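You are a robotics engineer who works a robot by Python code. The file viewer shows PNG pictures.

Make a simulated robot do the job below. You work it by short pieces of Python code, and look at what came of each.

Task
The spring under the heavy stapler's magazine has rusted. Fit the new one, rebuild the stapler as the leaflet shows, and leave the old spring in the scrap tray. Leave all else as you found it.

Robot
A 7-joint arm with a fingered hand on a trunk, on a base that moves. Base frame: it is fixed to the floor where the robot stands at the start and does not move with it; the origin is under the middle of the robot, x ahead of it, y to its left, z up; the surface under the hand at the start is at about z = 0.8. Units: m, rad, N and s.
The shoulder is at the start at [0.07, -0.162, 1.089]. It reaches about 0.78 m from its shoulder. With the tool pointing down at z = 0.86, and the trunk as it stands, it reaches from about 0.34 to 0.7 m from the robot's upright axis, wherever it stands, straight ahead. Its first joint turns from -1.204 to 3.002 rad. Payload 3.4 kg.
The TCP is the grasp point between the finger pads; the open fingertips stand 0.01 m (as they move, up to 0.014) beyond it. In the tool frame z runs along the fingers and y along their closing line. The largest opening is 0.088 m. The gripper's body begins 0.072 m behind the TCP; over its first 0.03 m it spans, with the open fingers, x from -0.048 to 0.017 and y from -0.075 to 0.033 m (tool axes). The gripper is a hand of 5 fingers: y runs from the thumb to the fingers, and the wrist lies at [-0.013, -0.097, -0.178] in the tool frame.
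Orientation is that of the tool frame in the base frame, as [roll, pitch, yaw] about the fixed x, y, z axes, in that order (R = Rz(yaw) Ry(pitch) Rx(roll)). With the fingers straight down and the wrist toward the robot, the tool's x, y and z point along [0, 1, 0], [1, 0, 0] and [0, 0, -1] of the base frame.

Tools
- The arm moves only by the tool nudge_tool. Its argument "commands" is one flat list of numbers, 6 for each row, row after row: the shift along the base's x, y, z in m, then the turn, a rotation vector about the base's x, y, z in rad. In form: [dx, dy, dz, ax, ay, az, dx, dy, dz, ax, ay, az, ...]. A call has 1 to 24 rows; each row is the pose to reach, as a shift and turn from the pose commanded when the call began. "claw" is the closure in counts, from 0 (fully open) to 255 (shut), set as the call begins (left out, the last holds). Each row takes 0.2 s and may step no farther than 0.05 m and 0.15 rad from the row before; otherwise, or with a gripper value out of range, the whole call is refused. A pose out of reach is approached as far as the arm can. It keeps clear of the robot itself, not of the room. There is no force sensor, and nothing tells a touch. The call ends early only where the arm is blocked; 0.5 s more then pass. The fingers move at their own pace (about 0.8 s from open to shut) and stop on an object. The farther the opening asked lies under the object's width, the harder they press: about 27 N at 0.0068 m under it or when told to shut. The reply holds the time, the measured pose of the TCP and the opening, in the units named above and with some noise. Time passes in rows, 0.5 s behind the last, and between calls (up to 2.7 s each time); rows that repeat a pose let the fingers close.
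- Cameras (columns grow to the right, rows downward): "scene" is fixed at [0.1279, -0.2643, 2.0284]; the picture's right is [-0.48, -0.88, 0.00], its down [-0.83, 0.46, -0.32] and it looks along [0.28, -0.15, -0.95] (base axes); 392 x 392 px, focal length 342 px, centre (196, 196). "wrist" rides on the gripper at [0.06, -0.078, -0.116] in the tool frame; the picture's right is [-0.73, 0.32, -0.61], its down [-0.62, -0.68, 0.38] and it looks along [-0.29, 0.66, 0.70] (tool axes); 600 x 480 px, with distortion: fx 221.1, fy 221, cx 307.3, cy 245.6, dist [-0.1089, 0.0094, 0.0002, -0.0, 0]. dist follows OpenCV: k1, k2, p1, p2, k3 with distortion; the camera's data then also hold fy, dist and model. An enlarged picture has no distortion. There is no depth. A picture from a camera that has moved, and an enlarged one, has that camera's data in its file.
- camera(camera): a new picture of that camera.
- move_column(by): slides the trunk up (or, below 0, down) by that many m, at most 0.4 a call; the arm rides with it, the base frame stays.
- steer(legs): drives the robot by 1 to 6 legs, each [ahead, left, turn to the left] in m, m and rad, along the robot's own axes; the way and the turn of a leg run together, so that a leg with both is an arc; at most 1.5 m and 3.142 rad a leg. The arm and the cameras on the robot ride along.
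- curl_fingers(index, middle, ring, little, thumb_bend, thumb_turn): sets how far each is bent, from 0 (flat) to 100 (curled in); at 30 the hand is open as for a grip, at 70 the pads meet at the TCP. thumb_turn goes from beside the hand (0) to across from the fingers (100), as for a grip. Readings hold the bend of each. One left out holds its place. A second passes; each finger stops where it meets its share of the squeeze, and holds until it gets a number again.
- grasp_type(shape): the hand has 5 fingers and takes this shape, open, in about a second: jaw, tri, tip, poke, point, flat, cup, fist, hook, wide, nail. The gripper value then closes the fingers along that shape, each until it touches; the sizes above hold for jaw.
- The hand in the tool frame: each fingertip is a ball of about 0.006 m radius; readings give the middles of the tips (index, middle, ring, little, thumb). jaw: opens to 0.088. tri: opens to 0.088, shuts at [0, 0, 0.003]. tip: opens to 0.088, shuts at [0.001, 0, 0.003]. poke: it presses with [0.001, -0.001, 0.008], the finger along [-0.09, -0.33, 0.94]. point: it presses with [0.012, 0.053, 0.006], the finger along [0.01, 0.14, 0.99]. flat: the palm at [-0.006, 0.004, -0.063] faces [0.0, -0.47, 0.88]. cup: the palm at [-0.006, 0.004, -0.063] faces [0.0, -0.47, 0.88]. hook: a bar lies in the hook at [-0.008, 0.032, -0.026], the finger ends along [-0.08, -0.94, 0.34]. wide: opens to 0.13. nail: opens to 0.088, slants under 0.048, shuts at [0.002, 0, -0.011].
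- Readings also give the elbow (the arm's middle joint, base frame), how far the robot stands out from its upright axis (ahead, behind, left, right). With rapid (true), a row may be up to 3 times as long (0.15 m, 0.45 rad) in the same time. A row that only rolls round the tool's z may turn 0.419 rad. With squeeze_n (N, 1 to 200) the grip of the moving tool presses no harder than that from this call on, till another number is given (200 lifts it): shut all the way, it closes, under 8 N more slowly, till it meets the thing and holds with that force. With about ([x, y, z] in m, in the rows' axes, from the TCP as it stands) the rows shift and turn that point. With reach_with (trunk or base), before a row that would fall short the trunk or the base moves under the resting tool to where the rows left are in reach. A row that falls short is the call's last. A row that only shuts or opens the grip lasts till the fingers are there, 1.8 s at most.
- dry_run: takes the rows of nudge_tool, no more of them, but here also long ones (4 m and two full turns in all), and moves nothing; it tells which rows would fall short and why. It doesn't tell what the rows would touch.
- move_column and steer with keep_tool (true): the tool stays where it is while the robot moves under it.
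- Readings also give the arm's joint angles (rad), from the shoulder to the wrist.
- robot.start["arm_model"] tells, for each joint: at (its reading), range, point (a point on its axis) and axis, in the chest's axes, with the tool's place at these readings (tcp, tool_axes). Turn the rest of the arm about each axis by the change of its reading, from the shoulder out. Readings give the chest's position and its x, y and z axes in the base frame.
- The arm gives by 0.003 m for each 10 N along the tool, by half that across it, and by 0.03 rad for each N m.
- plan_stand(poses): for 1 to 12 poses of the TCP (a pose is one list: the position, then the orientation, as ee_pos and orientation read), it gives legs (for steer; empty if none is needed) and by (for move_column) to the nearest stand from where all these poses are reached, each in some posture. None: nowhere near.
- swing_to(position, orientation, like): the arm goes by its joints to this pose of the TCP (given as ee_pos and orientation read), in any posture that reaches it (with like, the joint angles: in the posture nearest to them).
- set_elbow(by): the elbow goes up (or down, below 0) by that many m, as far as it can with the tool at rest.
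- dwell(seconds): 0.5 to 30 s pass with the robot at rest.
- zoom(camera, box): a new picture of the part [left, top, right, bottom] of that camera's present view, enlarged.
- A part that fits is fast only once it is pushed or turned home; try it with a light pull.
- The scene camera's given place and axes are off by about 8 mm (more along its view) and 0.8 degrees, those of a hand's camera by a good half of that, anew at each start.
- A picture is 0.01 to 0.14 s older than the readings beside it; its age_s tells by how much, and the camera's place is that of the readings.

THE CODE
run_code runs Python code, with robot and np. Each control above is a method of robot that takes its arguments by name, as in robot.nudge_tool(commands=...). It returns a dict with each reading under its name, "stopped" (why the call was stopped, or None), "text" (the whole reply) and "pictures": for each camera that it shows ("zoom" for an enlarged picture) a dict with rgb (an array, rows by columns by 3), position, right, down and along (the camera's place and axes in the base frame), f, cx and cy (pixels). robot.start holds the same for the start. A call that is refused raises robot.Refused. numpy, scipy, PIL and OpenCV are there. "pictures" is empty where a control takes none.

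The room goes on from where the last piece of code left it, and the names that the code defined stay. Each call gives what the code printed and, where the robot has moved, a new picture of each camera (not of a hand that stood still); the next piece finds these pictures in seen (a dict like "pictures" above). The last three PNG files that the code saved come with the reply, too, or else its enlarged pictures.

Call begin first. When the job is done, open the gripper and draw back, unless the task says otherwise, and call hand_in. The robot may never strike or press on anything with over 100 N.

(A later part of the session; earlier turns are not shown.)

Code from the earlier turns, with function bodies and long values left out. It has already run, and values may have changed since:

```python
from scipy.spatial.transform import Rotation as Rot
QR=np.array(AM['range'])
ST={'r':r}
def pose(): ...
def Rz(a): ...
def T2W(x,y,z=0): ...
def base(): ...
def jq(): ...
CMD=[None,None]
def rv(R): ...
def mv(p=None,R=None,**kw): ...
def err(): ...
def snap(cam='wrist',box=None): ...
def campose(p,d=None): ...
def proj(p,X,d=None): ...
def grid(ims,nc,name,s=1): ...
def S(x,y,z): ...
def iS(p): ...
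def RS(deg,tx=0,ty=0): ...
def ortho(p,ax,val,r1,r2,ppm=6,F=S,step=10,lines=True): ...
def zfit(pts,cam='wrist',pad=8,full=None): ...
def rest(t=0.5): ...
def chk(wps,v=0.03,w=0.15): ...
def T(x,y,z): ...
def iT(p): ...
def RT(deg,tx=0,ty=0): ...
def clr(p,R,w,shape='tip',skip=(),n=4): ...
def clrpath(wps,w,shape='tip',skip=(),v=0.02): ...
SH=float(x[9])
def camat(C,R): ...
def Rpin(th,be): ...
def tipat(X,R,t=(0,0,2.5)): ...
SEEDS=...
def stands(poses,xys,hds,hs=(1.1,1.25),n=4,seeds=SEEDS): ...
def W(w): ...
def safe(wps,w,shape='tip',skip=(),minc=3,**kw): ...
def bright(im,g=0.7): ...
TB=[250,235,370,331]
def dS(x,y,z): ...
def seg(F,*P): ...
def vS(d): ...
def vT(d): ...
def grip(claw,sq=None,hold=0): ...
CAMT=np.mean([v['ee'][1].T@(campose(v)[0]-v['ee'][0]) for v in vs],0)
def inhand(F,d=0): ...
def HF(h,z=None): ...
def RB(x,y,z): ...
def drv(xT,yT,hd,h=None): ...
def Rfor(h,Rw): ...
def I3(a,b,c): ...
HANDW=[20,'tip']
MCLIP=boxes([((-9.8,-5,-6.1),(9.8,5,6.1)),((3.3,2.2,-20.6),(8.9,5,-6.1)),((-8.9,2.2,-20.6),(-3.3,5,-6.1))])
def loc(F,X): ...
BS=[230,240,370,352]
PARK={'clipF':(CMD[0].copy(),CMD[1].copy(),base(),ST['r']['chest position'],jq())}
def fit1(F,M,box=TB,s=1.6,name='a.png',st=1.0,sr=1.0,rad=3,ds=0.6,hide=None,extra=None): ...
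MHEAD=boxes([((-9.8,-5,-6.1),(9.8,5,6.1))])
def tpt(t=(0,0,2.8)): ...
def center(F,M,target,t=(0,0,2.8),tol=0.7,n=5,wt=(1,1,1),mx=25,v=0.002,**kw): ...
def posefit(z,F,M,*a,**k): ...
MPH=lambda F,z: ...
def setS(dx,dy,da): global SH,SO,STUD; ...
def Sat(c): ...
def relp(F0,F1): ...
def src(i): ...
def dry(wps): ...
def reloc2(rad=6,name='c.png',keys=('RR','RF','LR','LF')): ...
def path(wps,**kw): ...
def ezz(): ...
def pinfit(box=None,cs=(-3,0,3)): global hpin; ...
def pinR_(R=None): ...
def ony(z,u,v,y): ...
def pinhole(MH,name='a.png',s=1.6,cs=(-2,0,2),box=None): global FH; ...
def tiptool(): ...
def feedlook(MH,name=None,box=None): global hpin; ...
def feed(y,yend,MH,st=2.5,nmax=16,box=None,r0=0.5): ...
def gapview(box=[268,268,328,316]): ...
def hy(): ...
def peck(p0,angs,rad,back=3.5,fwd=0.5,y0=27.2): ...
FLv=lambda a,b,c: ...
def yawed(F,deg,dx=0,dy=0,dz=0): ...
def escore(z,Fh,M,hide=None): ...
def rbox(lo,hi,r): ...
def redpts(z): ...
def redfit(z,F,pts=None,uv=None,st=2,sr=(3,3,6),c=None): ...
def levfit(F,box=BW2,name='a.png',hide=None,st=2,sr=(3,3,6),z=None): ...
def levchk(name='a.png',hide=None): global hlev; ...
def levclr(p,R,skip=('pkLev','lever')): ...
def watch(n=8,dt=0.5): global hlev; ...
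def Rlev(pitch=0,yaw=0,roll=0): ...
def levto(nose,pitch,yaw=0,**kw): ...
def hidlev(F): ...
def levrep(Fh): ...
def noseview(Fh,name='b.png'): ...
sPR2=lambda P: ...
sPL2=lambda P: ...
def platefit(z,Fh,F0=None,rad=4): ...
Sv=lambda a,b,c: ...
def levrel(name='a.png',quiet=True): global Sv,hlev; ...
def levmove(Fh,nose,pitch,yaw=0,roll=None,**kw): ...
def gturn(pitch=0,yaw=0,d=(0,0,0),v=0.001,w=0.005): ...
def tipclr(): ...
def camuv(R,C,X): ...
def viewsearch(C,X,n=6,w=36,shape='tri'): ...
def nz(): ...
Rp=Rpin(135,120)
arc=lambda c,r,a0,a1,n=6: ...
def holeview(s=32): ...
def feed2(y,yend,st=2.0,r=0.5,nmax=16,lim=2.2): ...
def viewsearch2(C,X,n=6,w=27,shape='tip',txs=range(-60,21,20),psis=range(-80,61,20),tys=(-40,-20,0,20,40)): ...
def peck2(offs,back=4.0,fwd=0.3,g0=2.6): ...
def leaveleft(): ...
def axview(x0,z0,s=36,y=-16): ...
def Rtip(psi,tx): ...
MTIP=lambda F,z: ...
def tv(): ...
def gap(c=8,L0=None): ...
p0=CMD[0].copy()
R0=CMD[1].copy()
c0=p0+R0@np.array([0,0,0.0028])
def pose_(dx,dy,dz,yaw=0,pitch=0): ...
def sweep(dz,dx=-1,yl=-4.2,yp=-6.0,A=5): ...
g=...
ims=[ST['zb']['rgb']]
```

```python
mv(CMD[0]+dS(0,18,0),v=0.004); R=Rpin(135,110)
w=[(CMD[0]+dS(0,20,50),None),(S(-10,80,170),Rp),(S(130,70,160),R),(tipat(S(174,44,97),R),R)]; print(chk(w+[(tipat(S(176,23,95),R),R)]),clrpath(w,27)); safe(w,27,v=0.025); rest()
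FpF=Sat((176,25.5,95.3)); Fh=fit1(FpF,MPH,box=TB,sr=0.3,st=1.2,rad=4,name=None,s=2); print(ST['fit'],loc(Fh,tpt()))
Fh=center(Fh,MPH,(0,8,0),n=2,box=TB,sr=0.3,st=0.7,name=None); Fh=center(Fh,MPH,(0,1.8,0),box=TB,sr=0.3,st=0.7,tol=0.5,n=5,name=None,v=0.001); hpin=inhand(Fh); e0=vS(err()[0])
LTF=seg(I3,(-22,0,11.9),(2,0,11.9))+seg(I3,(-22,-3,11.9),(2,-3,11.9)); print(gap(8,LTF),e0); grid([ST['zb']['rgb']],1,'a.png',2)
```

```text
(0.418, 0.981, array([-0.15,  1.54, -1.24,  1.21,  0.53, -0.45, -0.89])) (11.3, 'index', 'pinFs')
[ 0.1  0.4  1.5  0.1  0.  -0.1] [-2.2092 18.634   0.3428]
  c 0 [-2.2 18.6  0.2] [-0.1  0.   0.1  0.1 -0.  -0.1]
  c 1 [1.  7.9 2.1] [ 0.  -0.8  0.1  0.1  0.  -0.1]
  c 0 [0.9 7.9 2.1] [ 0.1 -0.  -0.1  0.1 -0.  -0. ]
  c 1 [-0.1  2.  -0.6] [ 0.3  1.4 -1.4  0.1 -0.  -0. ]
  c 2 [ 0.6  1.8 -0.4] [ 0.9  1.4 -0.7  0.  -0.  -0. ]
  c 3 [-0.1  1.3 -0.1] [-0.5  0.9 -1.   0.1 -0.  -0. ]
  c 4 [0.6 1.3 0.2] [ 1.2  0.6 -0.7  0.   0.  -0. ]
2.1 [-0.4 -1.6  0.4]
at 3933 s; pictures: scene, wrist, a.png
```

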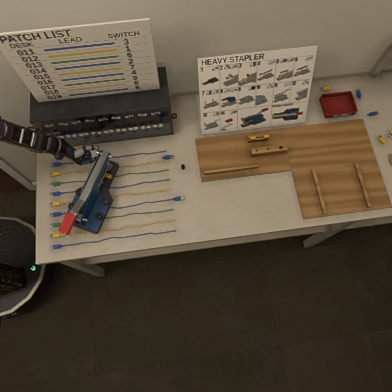

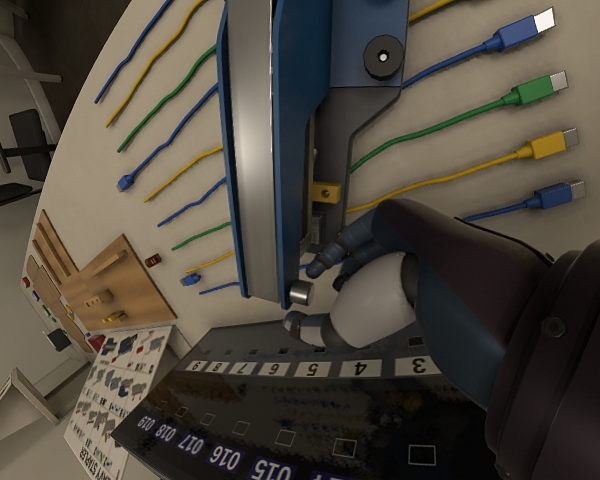

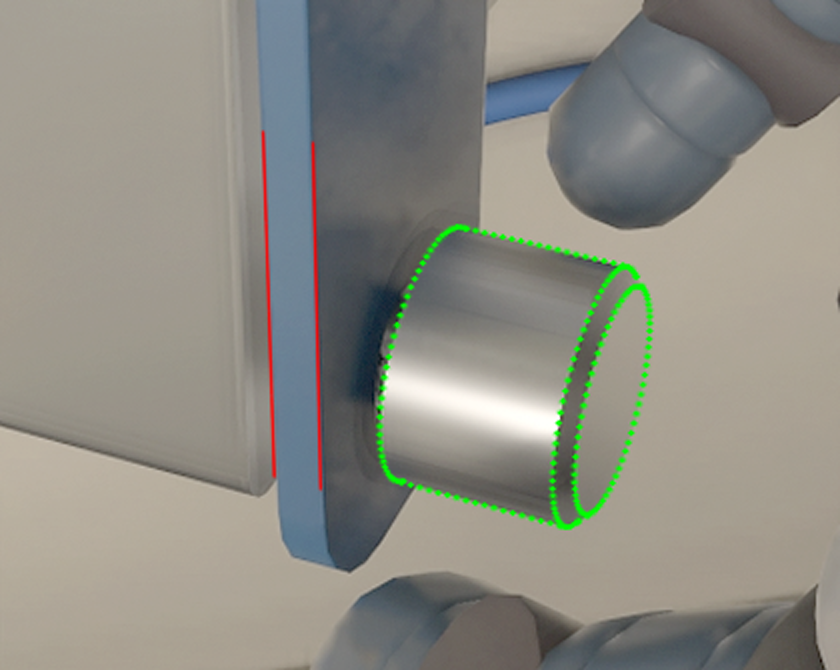

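```python
grip(255,sq=18); HANDW[0]=14; Fh=fit1(Fh,MPH,box=TB,sr=0.3,st=0.7,name=None); hpin=inhand(Fh); print(loc(Fh,tpt()),vS(err()[0]),gap(8,LTF))
p0=CMD[0].copy(); R0=CMD[1].copy(); c0=p0+R0@np.array([0,0,0.0028]); ims=[]
for dz,A,Y in ((-0.5,-4,0),(-1,-7,0),(-1,-4,4)):
    path([pose_(0,0.3,dz),pose_(0,-1.2,dz),pose_(0,-1.6,dz,Y,A),pose_(0,-1.6,dz,-Y,A*0.4)],v=0.001,w=0.02); mv(*pose_(0,-3.8,dz,-Y,A*0.4),v=0.001); g=gap(7.2,LTF); print(dz,A,g,vS(err()[0])); ims.append(ST['zb']['rgb'])
    if g<1.0: break
grid(ims,3,'a.png',1.3)
```

```text
grip 0.0099 [66.0, 95.0, 97.0, 97.0, 63.0, 100.0] [[0.0014, 0.0092, 0.0035], [-0.0074, -0.0032, -0.0417], [0.0001, -0.0134, 0.0019]]
[-0.6625  1.8735 -1.5555] [-0.5 -1.6 -0.1] 0.8
-0.5 -4 -0.1 [-1.9  1.1  0.7]
at 3937 s; pictures: scene, wrist, a.png
```

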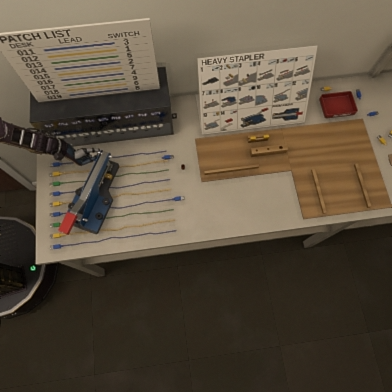

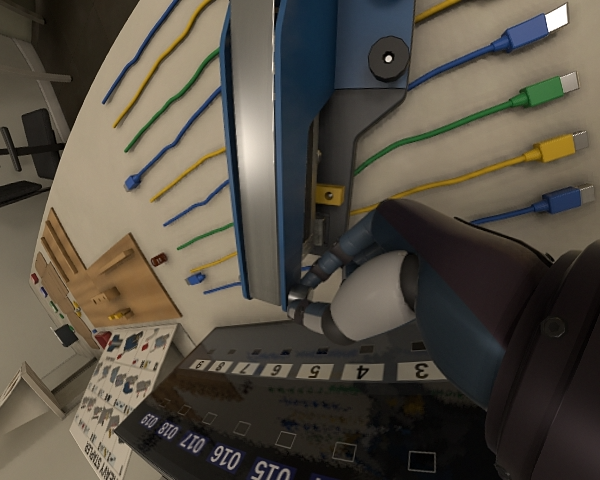

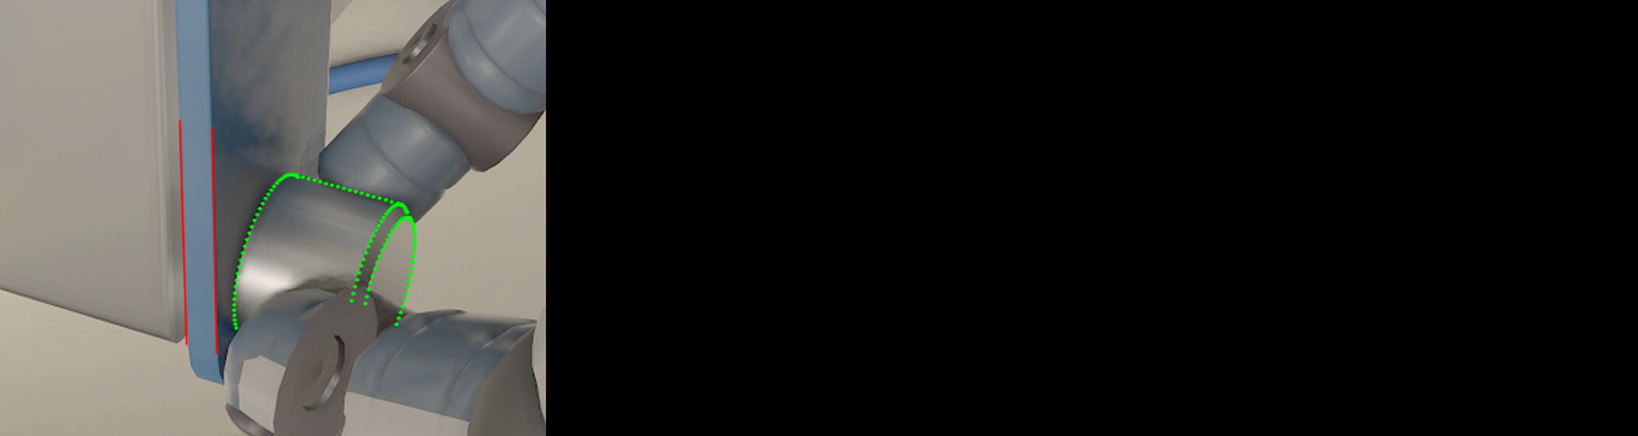

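```python
mv(*pose_(0,-2.6,0,0,-1),v=0.001); mv(claw=W(27),hold=1); HANDW[0]=27; hpin=inhand(Fh) if False else hpin
Fh=fit1(HF(hpin,snap()),MPH,box=TB,sr=0.3,st=1.0,name=None); hpin=inhand(Fh); print(gap(6.5,LTF)); grid([ST['zb']['rgb']],1,'a.png',2)
```

```text
1.2
at 3940 s; pictures: scene, wrist, a.png
```

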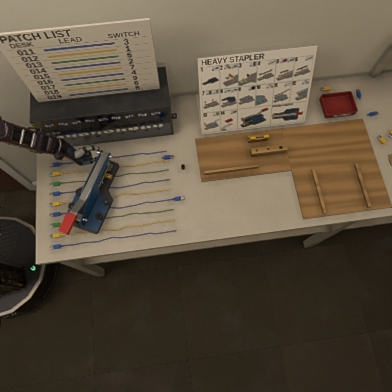

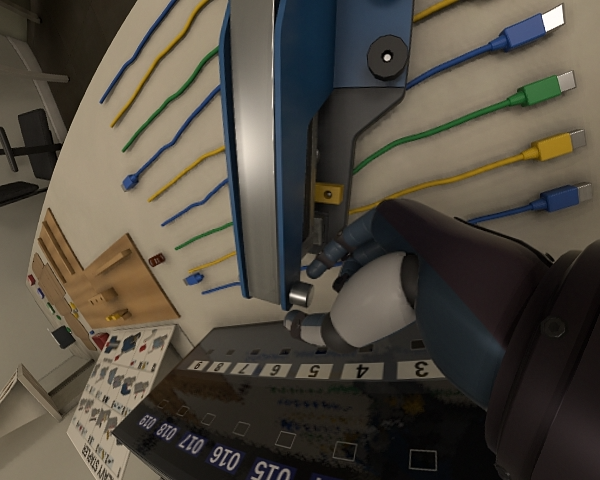

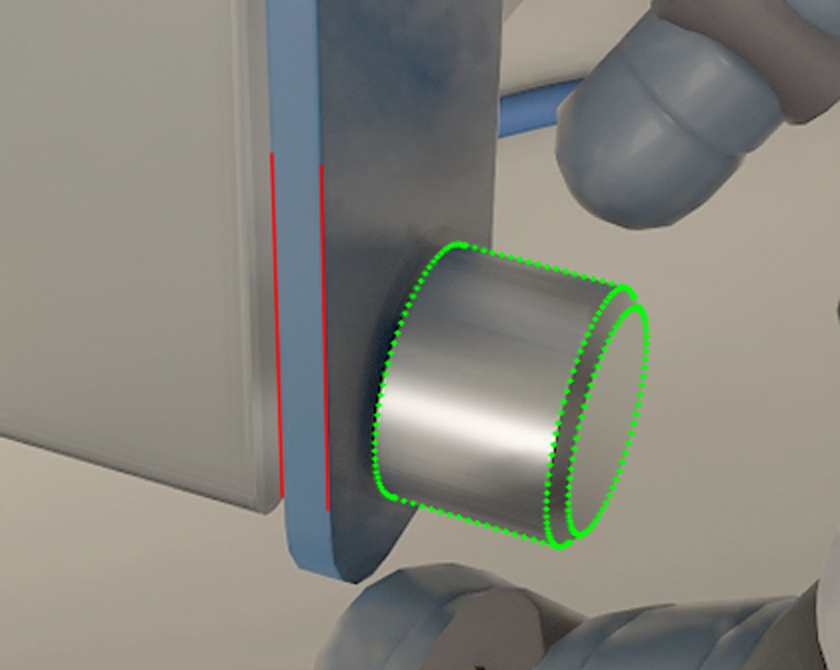

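```python
IT=np.array(ST['r']['fingertips'][0])*1000; R=CMD[1]; Hd=Fh(0,0,0); e=err()[0]
pi=tipat(Hd+dS(0,17,0),R,IT)-e; w=[(CMD[0]+dS(0,16,0),None),(pi,None)]; print(chk(w),clrpath(w,27)); safe(w,27,v=0.004); rest()
BG=[256,228,332,289]
def gap2(Fp,c,L0):
    global hpin
    z=snap('wrist',BG); ST['z']=z; Fq,x=posefit(z,Fp,MPH,1.0,0.3,rad=3); hpin=inhand(Fq); g=gap(c,L0); return Fq,g
Fq,g=gap2(Sat(iS(Hd)),7,LTF); print(g,loc(Fq,tpt(IT))); ims=[ST['zb']['rgb']]
a=loc(Fq,tpt(IT)); mv(CMD[0]+dS(-a[0],12.6-a[1],-a[2]),v=0.001)
for i in range(5):
    Fq,g=gap2(Fq,6.8,LTF); print(g,loc(Fq,tpt(IT)).round(1),vS(err()[0])); ims.append(ST['zb']['rgb'])
    if i>=2 and vS(err()[0])[1]>0.6 or i==4: break
    mv(CMD[0]+dS(0,-1.1,0),v=0.001)
grid(ims,3,'a.png')
```

```text
(0.84, 0.984, array([-0.28,  1.62, -1.08,  1.34,  0.55, -0.54, -0.89])) (7.7, 'index', 'pinFs')
1.2 [-1.5808 18.7538  0.1672]
1.2 [-0.5 13.2 -0.2] [-2.1  0.3  0.5]
1.0 [-0.  13.1  0.5] [-0.2  0.3  0.5]
0.6 [ 0.2 12.4 -0.3] [-0.7  0.1 -0.1]
0.6 [-0.6 12.6  0.1] [-1.2  1.3  0.2]
at 3946 s; pictures: scene, wrist, a.png
```

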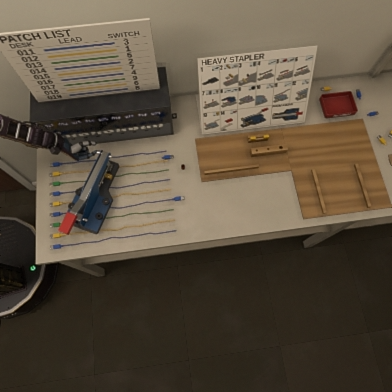

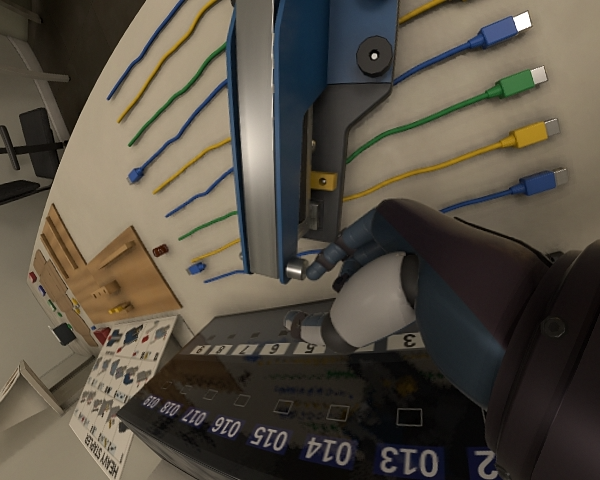

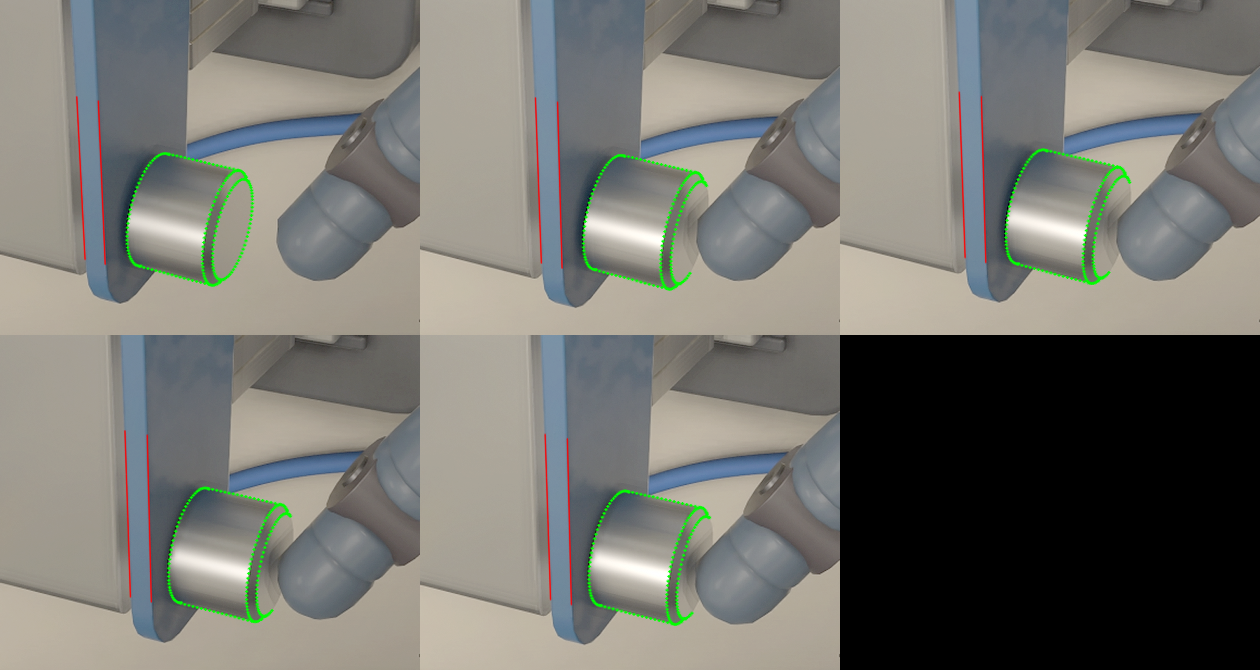

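```python
mv(CMD[0]+dS(0,-0.9,0),v=0.001); Fq,g=gap2(Fq,6.8,LTF); print(g,vS(err()[0])); mv(CMD[0]+dS(0,14,0),v=0.003)
safe([(CMD[0]+dS(-25,10,60),None)],27,v=0.02); leaveleft(); drv(0.165,0.25,0,1.26)
def topcheck():
    R=RS(75,0,5); w=[(camat(S(45,-22,335),R),R)]; safe(w,HANDW[0]); rest(); r=reloc2(6); print(r)
    if abs(r[2])<2: setS(*r[:3])
    f=snap(); z=zfit([S(160,-35,95),S(195,35,107),S(160,35,95),S(195,-35,107)],full=f,pad=2); z2=zfit([S(-80,-35,52),S(-40,35,52),S(-80,35,52),S(-40,-35,52)],full=f,pad=2); print(iS(campose(z)[0]))
    grid([ortho(z,'z',95,(155,200),(-35,35),12,step=5),ortho(z2,'z',52,(-85,-40),(-35,35),12,step=5)],2,'b.png')
topcheck()
```

```text
0.6 [-1.1  1.9  0.4]
base [ 0.4362  0.672  -0.186 ] T [0.1574 0.7855]
base [ 0.2449  0.1665 -0.388 ] T [0.1662 0.2451]
fit2d [ 1.58 -1.5  -0.06] [-0.   0.1 -0.   0.  -0.1 -0.2  0.1  0.1]
[ 1.5846 -1.4953 -0.0575]
stapler now off its first place by [-3.9 19.7  0. ] -7.52
[ 44.6938 -21.0968 333.6804]
at 3969 s; pictures: scene, wrist, c.png, b.png
```

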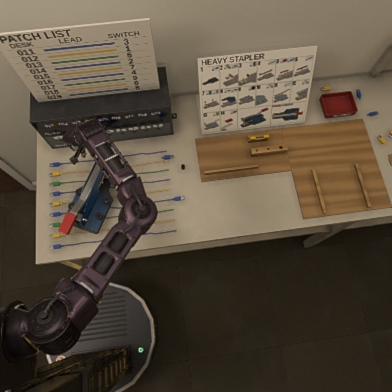

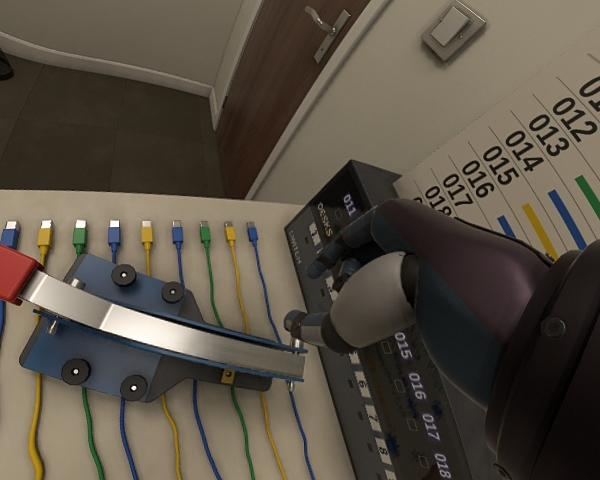

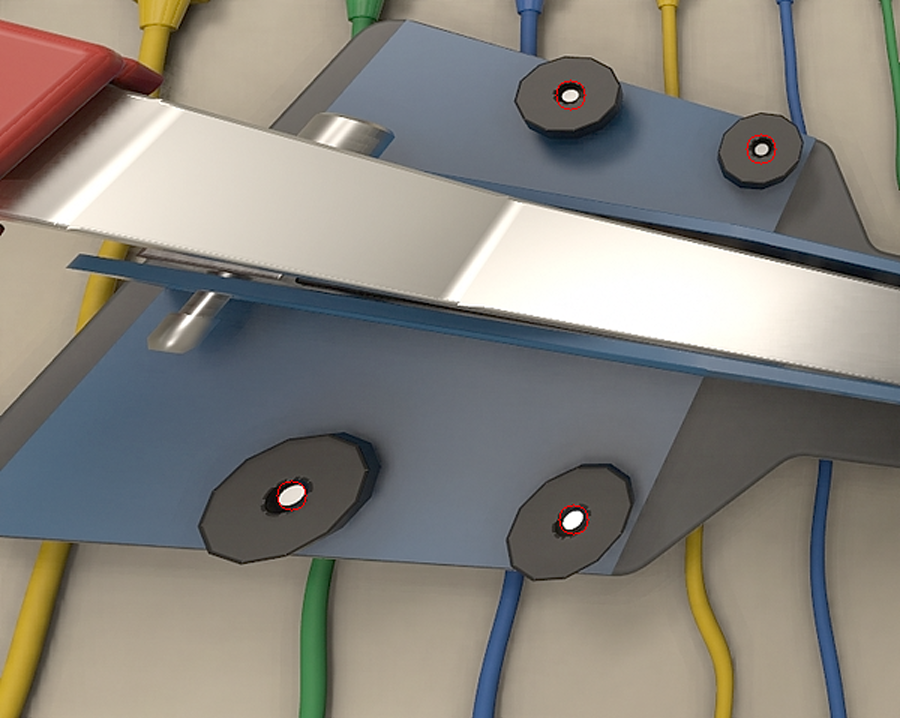

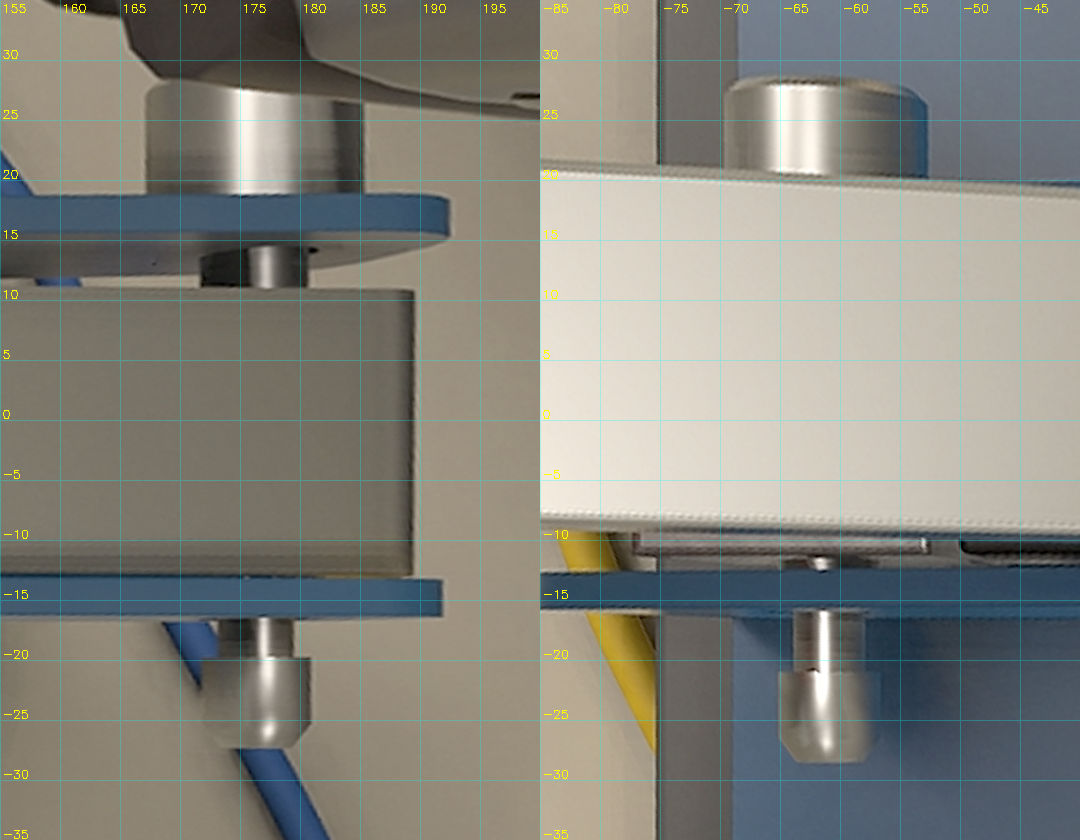

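```python
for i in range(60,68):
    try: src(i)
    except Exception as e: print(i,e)
for k in ('clipF','clipR'): print(k,iT(PARK[k][0]),PARK[k][1:])
```

```text
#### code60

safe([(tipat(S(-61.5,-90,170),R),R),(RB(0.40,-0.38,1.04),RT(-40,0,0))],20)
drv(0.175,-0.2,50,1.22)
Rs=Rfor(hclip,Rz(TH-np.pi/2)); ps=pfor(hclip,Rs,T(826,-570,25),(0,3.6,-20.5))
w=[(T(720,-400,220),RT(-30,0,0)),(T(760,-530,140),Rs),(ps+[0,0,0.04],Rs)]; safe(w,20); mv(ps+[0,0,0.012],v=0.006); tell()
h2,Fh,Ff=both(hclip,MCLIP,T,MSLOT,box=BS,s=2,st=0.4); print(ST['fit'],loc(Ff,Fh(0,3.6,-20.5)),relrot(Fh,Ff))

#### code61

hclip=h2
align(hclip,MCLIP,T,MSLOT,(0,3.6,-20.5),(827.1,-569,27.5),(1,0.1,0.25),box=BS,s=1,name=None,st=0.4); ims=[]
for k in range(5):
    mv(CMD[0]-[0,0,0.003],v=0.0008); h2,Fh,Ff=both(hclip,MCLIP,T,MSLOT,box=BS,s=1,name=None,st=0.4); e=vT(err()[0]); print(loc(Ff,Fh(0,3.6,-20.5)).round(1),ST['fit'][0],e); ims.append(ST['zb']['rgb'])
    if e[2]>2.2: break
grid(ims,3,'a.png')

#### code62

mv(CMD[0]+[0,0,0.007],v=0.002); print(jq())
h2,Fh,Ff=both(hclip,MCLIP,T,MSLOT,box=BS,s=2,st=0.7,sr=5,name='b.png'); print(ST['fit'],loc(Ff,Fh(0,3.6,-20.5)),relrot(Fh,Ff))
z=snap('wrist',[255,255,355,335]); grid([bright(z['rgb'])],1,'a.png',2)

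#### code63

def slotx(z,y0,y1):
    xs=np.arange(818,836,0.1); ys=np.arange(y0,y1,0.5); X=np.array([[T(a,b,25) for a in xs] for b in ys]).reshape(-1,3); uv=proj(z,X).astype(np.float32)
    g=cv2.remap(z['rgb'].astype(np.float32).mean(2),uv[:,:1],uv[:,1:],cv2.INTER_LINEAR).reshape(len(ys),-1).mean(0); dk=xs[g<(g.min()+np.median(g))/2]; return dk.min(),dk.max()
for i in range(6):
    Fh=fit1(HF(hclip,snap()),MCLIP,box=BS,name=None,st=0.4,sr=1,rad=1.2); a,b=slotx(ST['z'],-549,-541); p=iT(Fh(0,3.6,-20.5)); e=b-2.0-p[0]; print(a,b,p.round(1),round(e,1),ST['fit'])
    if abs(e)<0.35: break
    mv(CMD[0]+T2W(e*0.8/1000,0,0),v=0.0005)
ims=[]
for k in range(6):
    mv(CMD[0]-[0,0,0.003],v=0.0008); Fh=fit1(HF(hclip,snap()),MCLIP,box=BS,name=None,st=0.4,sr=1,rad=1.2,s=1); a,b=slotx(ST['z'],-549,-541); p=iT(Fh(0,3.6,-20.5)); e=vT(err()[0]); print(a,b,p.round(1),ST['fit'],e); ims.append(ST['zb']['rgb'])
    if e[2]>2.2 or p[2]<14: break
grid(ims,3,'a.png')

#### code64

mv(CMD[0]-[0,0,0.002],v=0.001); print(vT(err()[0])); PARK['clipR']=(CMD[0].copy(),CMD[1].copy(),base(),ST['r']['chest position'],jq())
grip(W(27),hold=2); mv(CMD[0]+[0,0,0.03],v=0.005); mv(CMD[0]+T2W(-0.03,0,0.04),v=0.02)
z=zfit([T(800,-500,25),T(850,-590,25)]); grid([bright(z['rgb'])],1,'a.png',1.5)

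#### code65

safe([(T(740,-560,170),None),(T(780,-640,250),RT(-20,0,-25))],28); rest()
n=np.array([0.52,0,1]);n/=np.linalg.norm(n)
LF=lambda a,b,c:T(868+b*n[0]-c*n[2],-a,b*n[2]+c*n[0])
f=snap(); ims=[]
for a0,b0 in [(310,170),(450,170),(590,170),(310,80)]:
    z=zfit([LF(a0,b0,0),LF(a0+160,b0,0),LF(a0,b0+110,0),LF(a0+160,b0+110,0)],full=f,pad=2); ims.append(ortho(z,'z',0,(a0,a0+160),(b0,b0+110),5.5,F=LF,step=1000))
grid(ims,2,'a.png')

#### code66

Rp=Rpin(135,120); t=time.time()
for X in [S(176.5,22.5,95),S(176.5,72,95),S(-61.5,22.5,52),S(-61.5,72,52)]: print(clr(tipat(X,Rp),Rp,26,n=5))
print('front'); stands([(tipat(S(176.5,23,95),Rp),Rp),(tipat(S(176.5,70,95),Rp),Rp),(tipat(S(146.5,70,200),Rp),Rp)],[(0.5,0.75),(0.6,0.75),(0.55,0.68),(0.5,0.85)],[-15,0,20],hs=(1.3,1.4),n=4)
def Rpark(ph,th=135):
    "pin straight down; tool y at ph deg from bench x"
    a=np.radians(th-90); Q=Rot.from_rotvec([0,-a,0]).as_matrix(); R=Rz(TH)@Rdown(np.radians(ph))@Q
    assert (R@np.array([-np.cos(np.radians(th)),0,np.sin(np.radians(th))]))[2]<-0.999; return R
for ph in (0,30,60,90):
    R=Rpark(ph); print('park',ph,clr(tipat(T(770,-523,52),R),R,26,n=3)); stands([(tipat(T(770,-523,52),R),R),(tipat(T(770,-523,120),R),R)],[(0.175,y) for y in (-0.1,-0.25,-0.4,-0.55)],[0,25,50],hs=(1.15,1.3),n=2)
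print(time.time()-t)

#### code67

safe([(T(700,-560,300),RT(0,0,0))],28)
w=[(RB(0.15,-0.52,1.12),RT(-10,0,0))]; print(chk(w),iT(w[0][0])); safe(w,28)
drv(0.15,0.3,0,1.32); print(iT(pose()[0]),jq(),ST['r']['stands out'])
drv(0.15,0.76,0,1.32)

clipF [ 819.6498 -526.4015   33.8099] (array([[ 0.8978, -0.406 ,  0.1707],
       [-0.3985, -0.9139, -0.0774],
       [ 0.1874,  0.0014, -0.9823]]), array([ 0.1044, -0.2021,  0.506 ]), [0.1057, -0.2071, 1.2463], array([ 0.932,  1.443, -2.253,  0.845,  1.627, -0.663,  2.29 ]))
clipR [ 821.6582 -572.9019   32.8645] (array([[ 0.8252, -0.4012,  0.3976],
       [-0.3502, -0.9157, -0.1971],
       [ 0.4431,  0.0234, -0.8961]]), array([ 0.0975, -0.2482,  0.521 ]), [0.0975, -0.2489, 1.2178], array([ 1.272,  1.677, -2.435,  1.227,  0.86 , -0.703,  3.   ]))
at 3969 s; pictures: none, as the robot has not moved
```

```python
for tl in (27,31,35):
    Rt=RT(-90,0,-tl); Rs=RS(0,tl)
    print(tl,'pick',clr(tipat(T(822.5,-569,33),Rt),Rt,28,n=3),'\n   fit',clr(tipat(S(-61.5,-22.3,64),Rs),Rs,20,skip=('pinRs',),n=4),clr(tipat(S(-61.5,-22.3,82),Rs),Rs,20,skip=('pinRs',),n=3),iS(tipat(S(-61.5,-22.3,80),Rs)+Rs@CAMT).round())
tl=31; Rt=RT(-90,0,-tl); Rs=RS(0,tl); print(QR)
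stands([(tipat(T(822.5,-569,33),Rt),Rt),(tipat(T(822.5,-569,90),Rt),Rt)],[(0.175,y) for y in (-0.05,-0.12,-0.2,-0.28)],[20,35,50],hs=(1.15,1.22,1.28),n=5,seeds=[PARK['clipR'][4]])
stands([(tipat(S(-61.5,-22,64),Rs),Rs),(tipat(S(-61.5,-50,120),Rs),Rs)],[(x,y) for x in (0.08,0.165) for y in (0.2,0.3,0.4)],[-30,-15,0],hs=(1.25,),n=5,seeds=SEEDS[:1])
```

```text
27 pick [(-11.0, 'thumb', 'blocks'), (-3.0, 'index', 'blocks'), (9.5, 'ring', 'blocks')] 
   fit [(1.1, 'index', 'plateR'), (1.8, 'thumb', 'plateR'), (5.1, 'index', 'mag'), (6.6, 'thumb', 'mag')] [(2.4, 'index', 'plateR'), (10.3, 'thumb', 'lever'), (10.7, 'index', 'lever')] [-134.  -20.  210.]
31 pick [(-11.0, 'thumb', 'blocks'), (-3.0, 'index', 'blocks'), (6.7, 'ring', 'blocks')] 
   fit [(1.0, 'index', 'plateR'), (1.8, 'thumb', 'plateR'), (5.1, 'index', 'mag'), (6.6, 'thumb', 'mag')] [(2.3, 'index', 'plateR'), (11.5, 'index', 'lever'), (12.1, 'thumb', 'lever')] [-134.  -29.  210.]
35 pick [(-10.9, 'thumb', 'blocks'), (-3.0, 'index', 'blocks'), (3.4, 'little', 'blocks')] 
   fit [(1.0, 'index', 'plateR'), (1.9, 'thumb', 'plateR'), (5.0, 'index', 'mag'), (6.7, 'thumb', 'mag')] [(2.3, 'index', 'plateR'), (12.1, 'thumb', 'plateR'), (12.2, 'index', 'lever')] [-134.  -38.  209.]
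[[-1.1519  2.9671]
 [-0.4014  2.5656]
 [-2.5656  2.5656]
 [ 0.0349  2.5133]
 [-2.8623  2.8623]
 [-1.4137  1.4137]
 [-3.002   3.002 ]]
    (0.36, 0.175, -0.12, 35, 1.15, [0.95, 1.61, -1.72, 1.2, 0.8, -0.76, 2.64])
    (0.34, 0.175, -0.12, 20, 1.22, [0.81, 1.14, -1.36, 0.92, 0.61, -0.83, 2.49])
    (0.32, 0.175, -0.12, 20, 1.15, [1.01, 1.3, -1.46, 1.16, 0.68, -0.97, 2.45])
    (0.3, 0.175, -0.05, 35, 1.15, [0.76, 1.55, -1.67, 0.85, 1.11, -0.5, 2.36])
    (0.3, 0.175, -0.05, 20, 1.15, [1.0, 1.28, -1.49, 0.84, 0.84, -0.74, 2.21])
    (0.63, 0.08, 0.4, 0, 1.25, [0.63, 1.18, -1.23, 1.75, 0.29, -0.5, 1.9])
    (0.61, 0.08, 0.4, -15, 1.25, [0.83, 0.84, -1.33, 1.6, 0.52, -0.56, 1.55])
    (0.55, 0.08, 0.4, -30, 1.25, [0.95, 0.5, -1.42, 1.4, 0.68, -0.56, 1.3])
    (0.54, 0.165, 0.4, -30, 1.25, [0.82, 0.74, -1.39, 1.76, 0.47, -0.63, 1.48])
    (0.49, 0.08, 0.3, -15, 1.25, [0.78, 0.67, -1.32, 1.73, 0.28, -0.82, 1.75])
at 3969 s; pictures: none, as the robot has not moved
```

```python
safe([(RB(0.42,-0.33,1.07),RT(50,0,0)),(RB(0.40,-0.38,1.05),RT(-20,0,0))],27,claw=W(28)); HANDW[0]=28
drv(0.175,-0.12,28,1.19); print(jq(),iT(pose()[0]))
pk=tipat(T(822.5,-569,33),Rt); w=[(T(740,-480,190),RT(-50,0,-10)),(pk+T2W(-0.01,0,0.07),Rt),(pk+[0,0,0.022],Rt)]; print(chk(w+[(pk,Rt)]),clrpath(w,28)); safe(w,28,v=0.02); rest(); print(jq())
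def Fslot(y): return lambda a,b,c:T(823.3+b,y-a,31.3+c)
Fh=fit1(Fslot(-569),MHEAD,box=BS,s=2,st=1.5,sr=2,rad=4,name=None); print(ST['fit'],iT(Fh(0,0,0)),loc(Fh,tpt())); grid([bright(ST['zb']['rgb'])],1,'a.png')
```

```text
base [ 0.1171 -0.1723  0.116 ] T [ 0.1724 -0.1169]
[ 0.859  1.703 -0.773  2.213  1.173 -1.196  0.983] [ 708.1141 -259.3722  251.5   ]
(0.306, 0.943, array([ 0.51,  1.39, -1.12,  1.07,  0.67, -0.82,  2.55])) (6.9, 'index', 'blocks')
[ 0.771  1.456 -1.41   1.152  0.716 -0.84   2.576]
[ 3.  -1.   4.2 -0.3 -0.   0. ] [ 822.2895 -571.9659   35.4573] [-3.6685  1.4003 17.7458]
at 3984 s; pictures: scene, wrist, a.png
```

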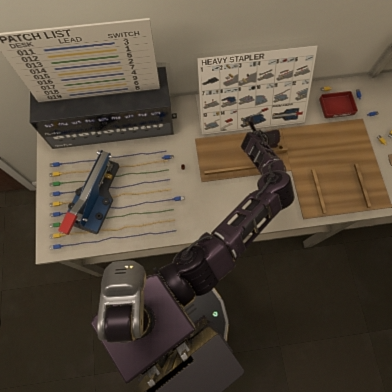

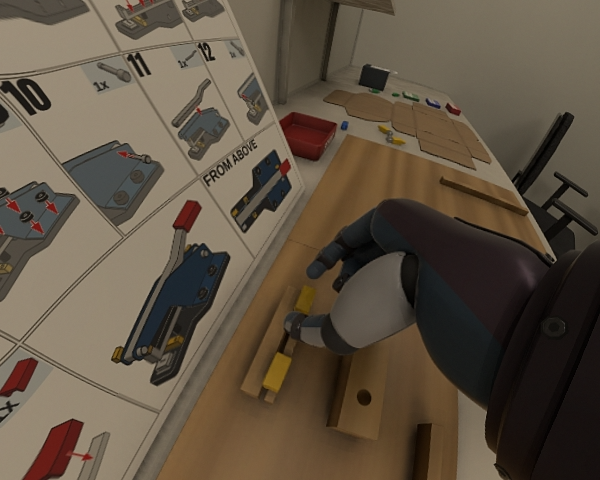

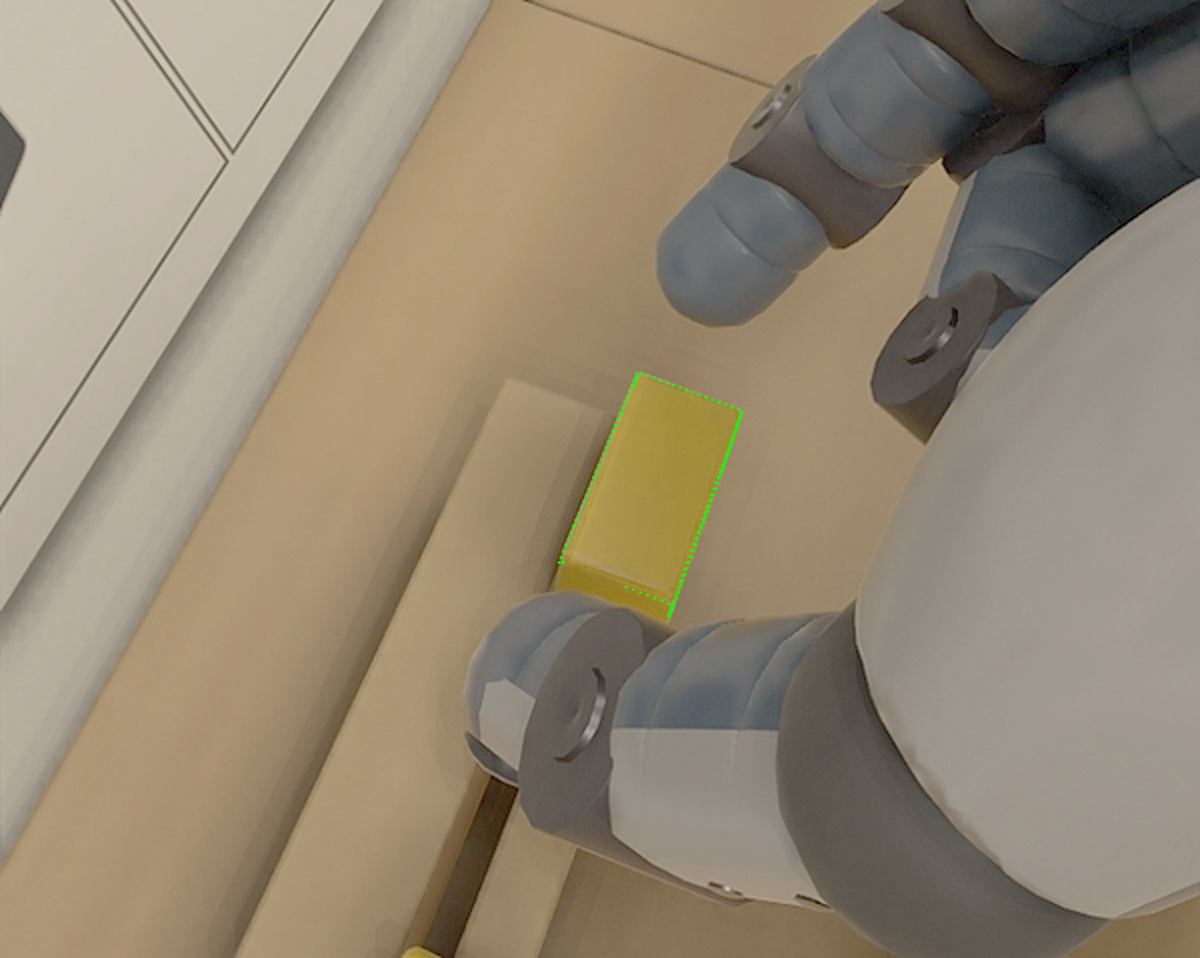

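```python
Fc=lambda a,b,c:T(822.6+b,-571.5-a,35.5+c)
Fh=center(Fc,MHEAD,(0,-1,8),n=2,box=BS,sr=1.5,name=None); Fh=center(Fh,MHEAD,(0,-1.0,0.3),box=BS,tol=0.6,st=0.7,name=None,v=0.0012); ims=[bright(ST['zb']['rgb'])]; print(iT(Fh(0,0,0)),relp(Fc,Fh))
grip(255,sq=18); HANDW[0]=18; Fh=fit1(Fh,MHEAD,box=BS,name=None,st=0.7); print(loc(Fh,tpt())); hclip=inhand(Fh); ims.append(bright(ST['zb']['rgb']))
for k in (5,7,12):
    mv(CMD[0]+[0,0,k/1000],v=0.0015); print(vT(err()[0]))
Fh=fit1(HF(hclip,snap()),MCLIP,box=BS,name=None,st=0.5,sr=3,rad=1.5); print(ST['fit'],loc(Fh,tpt())); ims.append(bright(ST['zb']['rgb'])); hclip=inhand(Fh); grid(ims,3,'a.png',0.7)
```

```text
c 0 [-3.3  1.5 16.9] [-0.  -0.3  0.8 -0.2  0.2  0.1]
  c 1 [-0.5 -0.8  8.6] [ 0.1 -0.8  0.7  0.6  2.3  0.3]
  c 0 [-0.4 -0.8  8.4] [-0.2 -0.   0.2  0.   0.6  0. ]
  c 1 [-1.1 -1.5  1.6] [-0.6 -0.1 -0.4  0.3  0.  -0.1]
  c 2 [0.6 0.1 0. ] [-0.8 -0.1 -0.8 -0.3  0.5 -0.1]
  c 3 [ 0.1 -0.8  0.3] [-1.1  0.7 -0.8  0.3  0.5 -0.2]
[ 822.4961 -570.5132   35.428 ] (array([-1. , -0.1, -0.1]), array([0.8, 2.8, 0.1]))
grip 0.0132 [64.0, 97.0, 99.0, 100.0, 62.0, 100.0] [[0.0007, 0.012, 0.003], [-0.0073, -0.0028, -0.0448], [-0.0009, -0.0158, 0.0021]]
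[ 2.4154 -1.0952  0.8629]
[ 1.2 -0.7 -0.7]
[ 2.5 -1.  -0.2]
[ 0.8  2.3 -1.9]
[ 0.   0.1  0.3  0.2  1.4 -0. ] [ 2.3512 -1.2241  0.6102]
at 3995 s; pictures: scene, wrist
```

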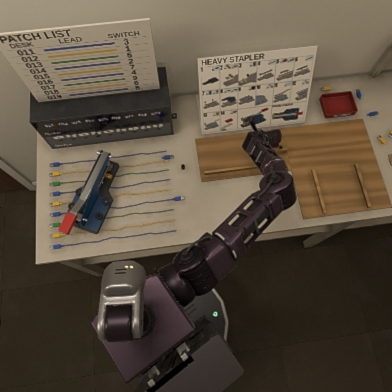

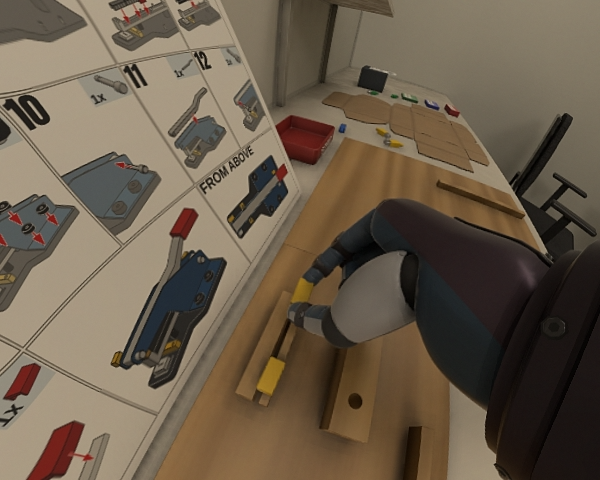

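```python
mv(CMD[0]+T2W(-0.02,0,0.04),v=0.008); rest()
BC=[260,262,340,326]
Fh=fit1(HF(hclip,snap()),MCLIP,box=BC,name=None,st=0.5,sr=3,rad=1.5,s=2); print(ST['fit'],loc(Fh,tpt()),relp(Fc,Fh)[1]); hclip=inhand(Fh); grid([bright(ST['zb']['rgb'])],1,'b.png')
```

```text
[ 0.3  0.9  0.2  2.5  0.9 -2.8] [ 2.1728 -2.002   0.5162] [ 2.6  4.9 -1.5]
at 3997 s; pictures: scene, wrist, b.png
```

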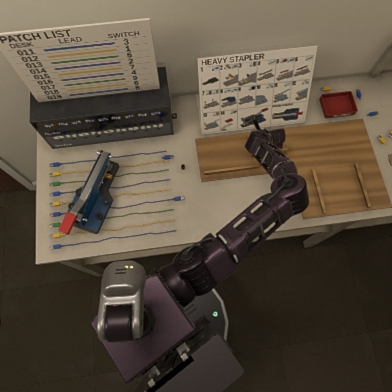

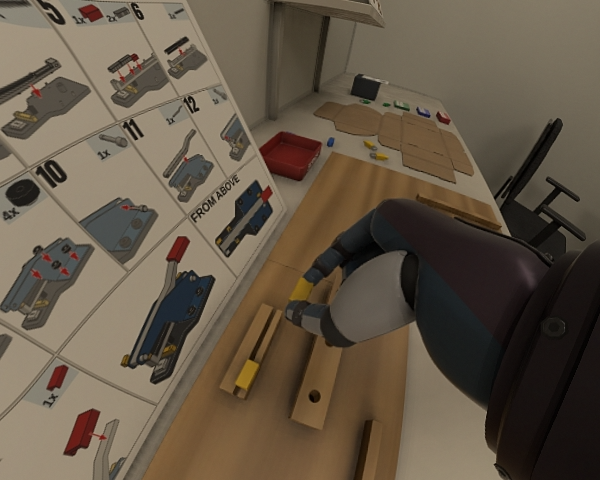

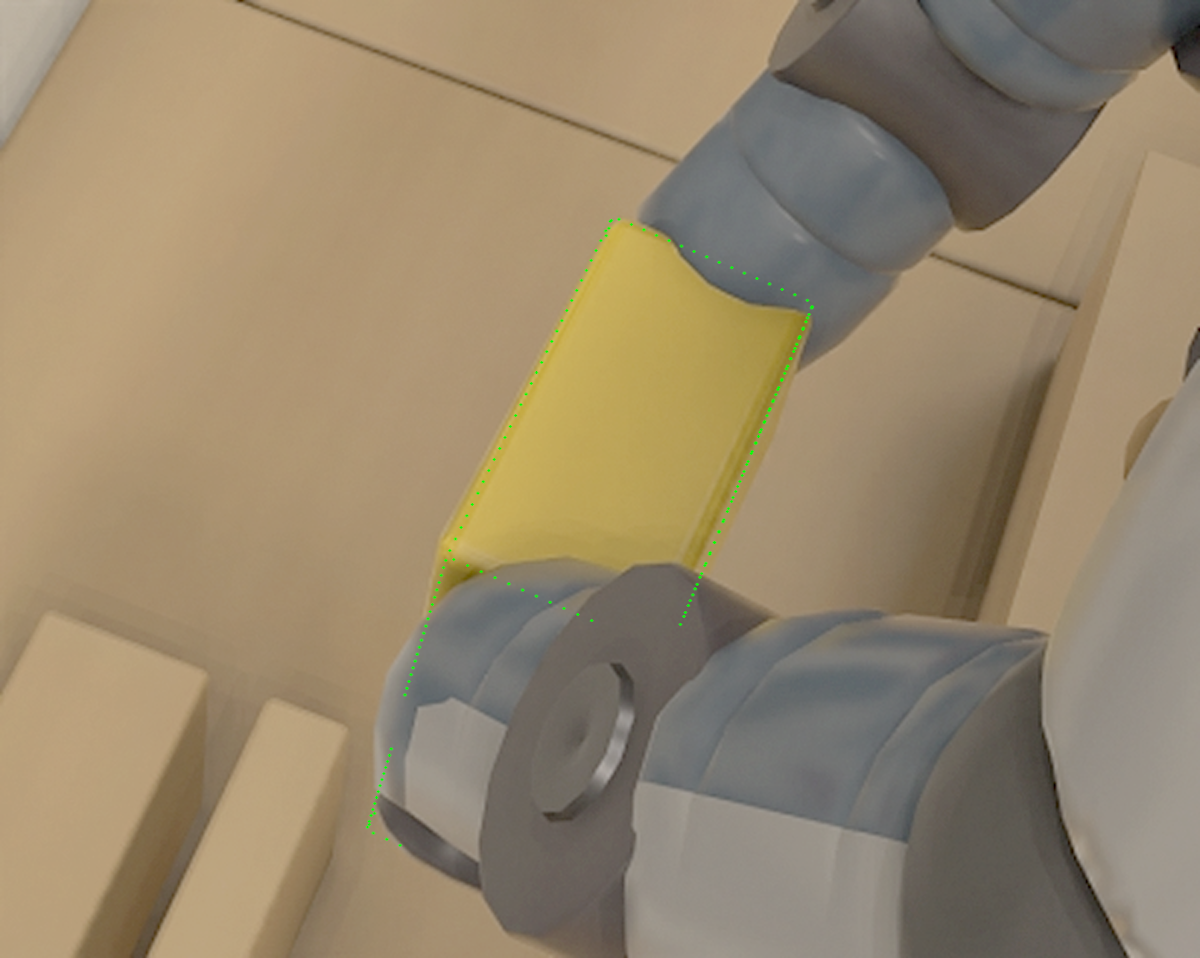

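```python
SC=np.array(robot.start['pictures']['scene']['position']); print(SC,base(),ST['r']['chest position'])
safe([(CMD[0]+T2W(-0.04,0.03,0.08),None),(T(700,-380,230),RT(-40,0,0)),(RB(0.45,-0.25,1.10),RT(10,0,0))],18,v=0.025); print(jq())
Ec=(hclip[1]/np.linalg.norm(hclip[1],axis=1)[:,None])
out=[]
for pos in (RB(0.45,-0.1,1.25),RB(0.42,-0.25,1.25),RB(0.35,-0.35,1.3),RB(0.45,0.05,1.25)):
    v=SC-pos; v/=np.linalg.norm(v); a=np.cross(v,[1,0,0]); a/=np.linalg.norm(a); b=np.cross(a,v)
    for ang in range(0,360,20):
        xa=a*np.cos(np.radians(ang))+b*np.sin(np.radians(ang)); R=Rfor(hclip,np.c_[xa,v,np.cross(xa,v)]); c=chk([(pos,R)],v=0.05,w=0.25)
        if c[0]>0.15: out.append((round(np.degrees(np.linalg.norm(rv(R@CMD[1].T)))),c[0],ang,iT(pos).round().tolist(),round(np.linalg.norm(SC-pos),2),c[2].tolist(),pos,R))
out.sort(key=lambda o:o[0])
for o in out[:8]: print(o[:6])
```

```text
[ 0.1279 -0.2643  2.0284] [ 0.1171 -0.1723  0.116 ] [0.1217, -0.1732, 1.1904]
[-0.354  2.267  0.38   2.243  1.349 -0.976  1.51 ]
(116, 0.279, 80, [661.0, -138.0, 450.0], np.float64(0.9), [0.41, 0.61, 0.45, 1.8, 2.33, -1.13, 0.46])
(120, 0.244, 100, [661.0, -138.0, 450.0], np.float64(0.9), [0.29, 0.41, 0.57, 2.03, 2.11, -0.87, 0.47])
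(126, 0.164, 120, [661.0, -138.0, 450.0], np.float64(0.9), [0.19, 0.25, 0.55, 2.22, 1.91, -0.54, 0.42])
(130, 0.164, 100, [616.0, 8.0, 450.0], np.float64(0.9), [0.37, 0.66, -0.33, 2.18, 0.99, 0.27, 1.38])
at 4002 s; pictures: scene, wrist
```

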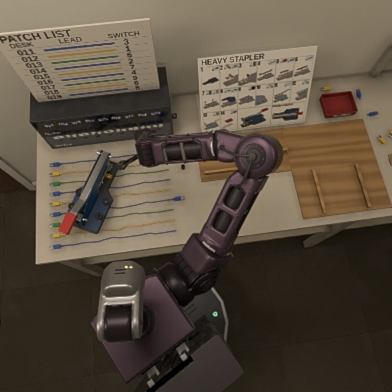

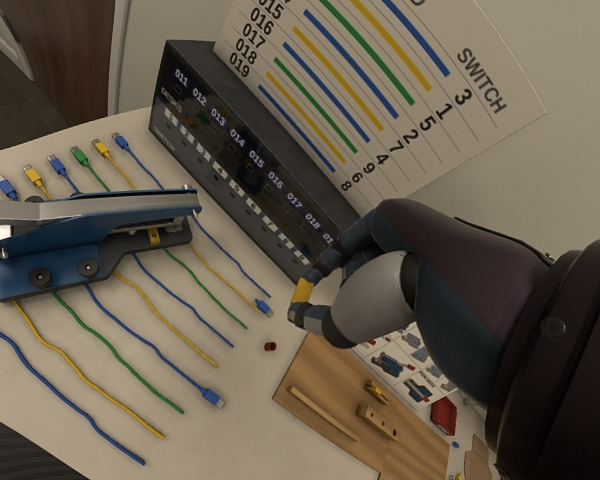

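```python
pos,R=out[0][6],out[0][7]; Rback=(CMD[0].copy(),CMD[1].copy()); w=[(pos,R)]; print(dry(w)[:200],clrpath(w,18))
safe(w,18,v=0.025); rest(); print(jq())
def scview(s=4):
    f=snap('scene'); Fh=HF(hclip,snap()); u,v=proj(f,Fh(0,0,-7)); z=snap('scene',[int(u-32),int(v-32),int(u+33),int(v+33)]); return z,Fh
z,Fh=scview(); grid([z['rgb']],1,'a.png',2.5); print(z['rgb'].shape,z['f'])
```

```text
every row is in reach
fingertips at the last pose, as now bent (base frame): [[0.573, -0.367, 1.256], [0.581, -0.414, 1.23], [0.587, -0.415, 1.216], [0.592, -0.416, 1.206], [0.552, -0.372, 1.243]] (57.0, 'wrist', 'leaflet')
[ 0.351  0.695  0.374  1.805  2.447 -1.045  0.356]
(392, 392, 3) 2063.5
at 4007 s; pictures: scene, wrist, a.png
```

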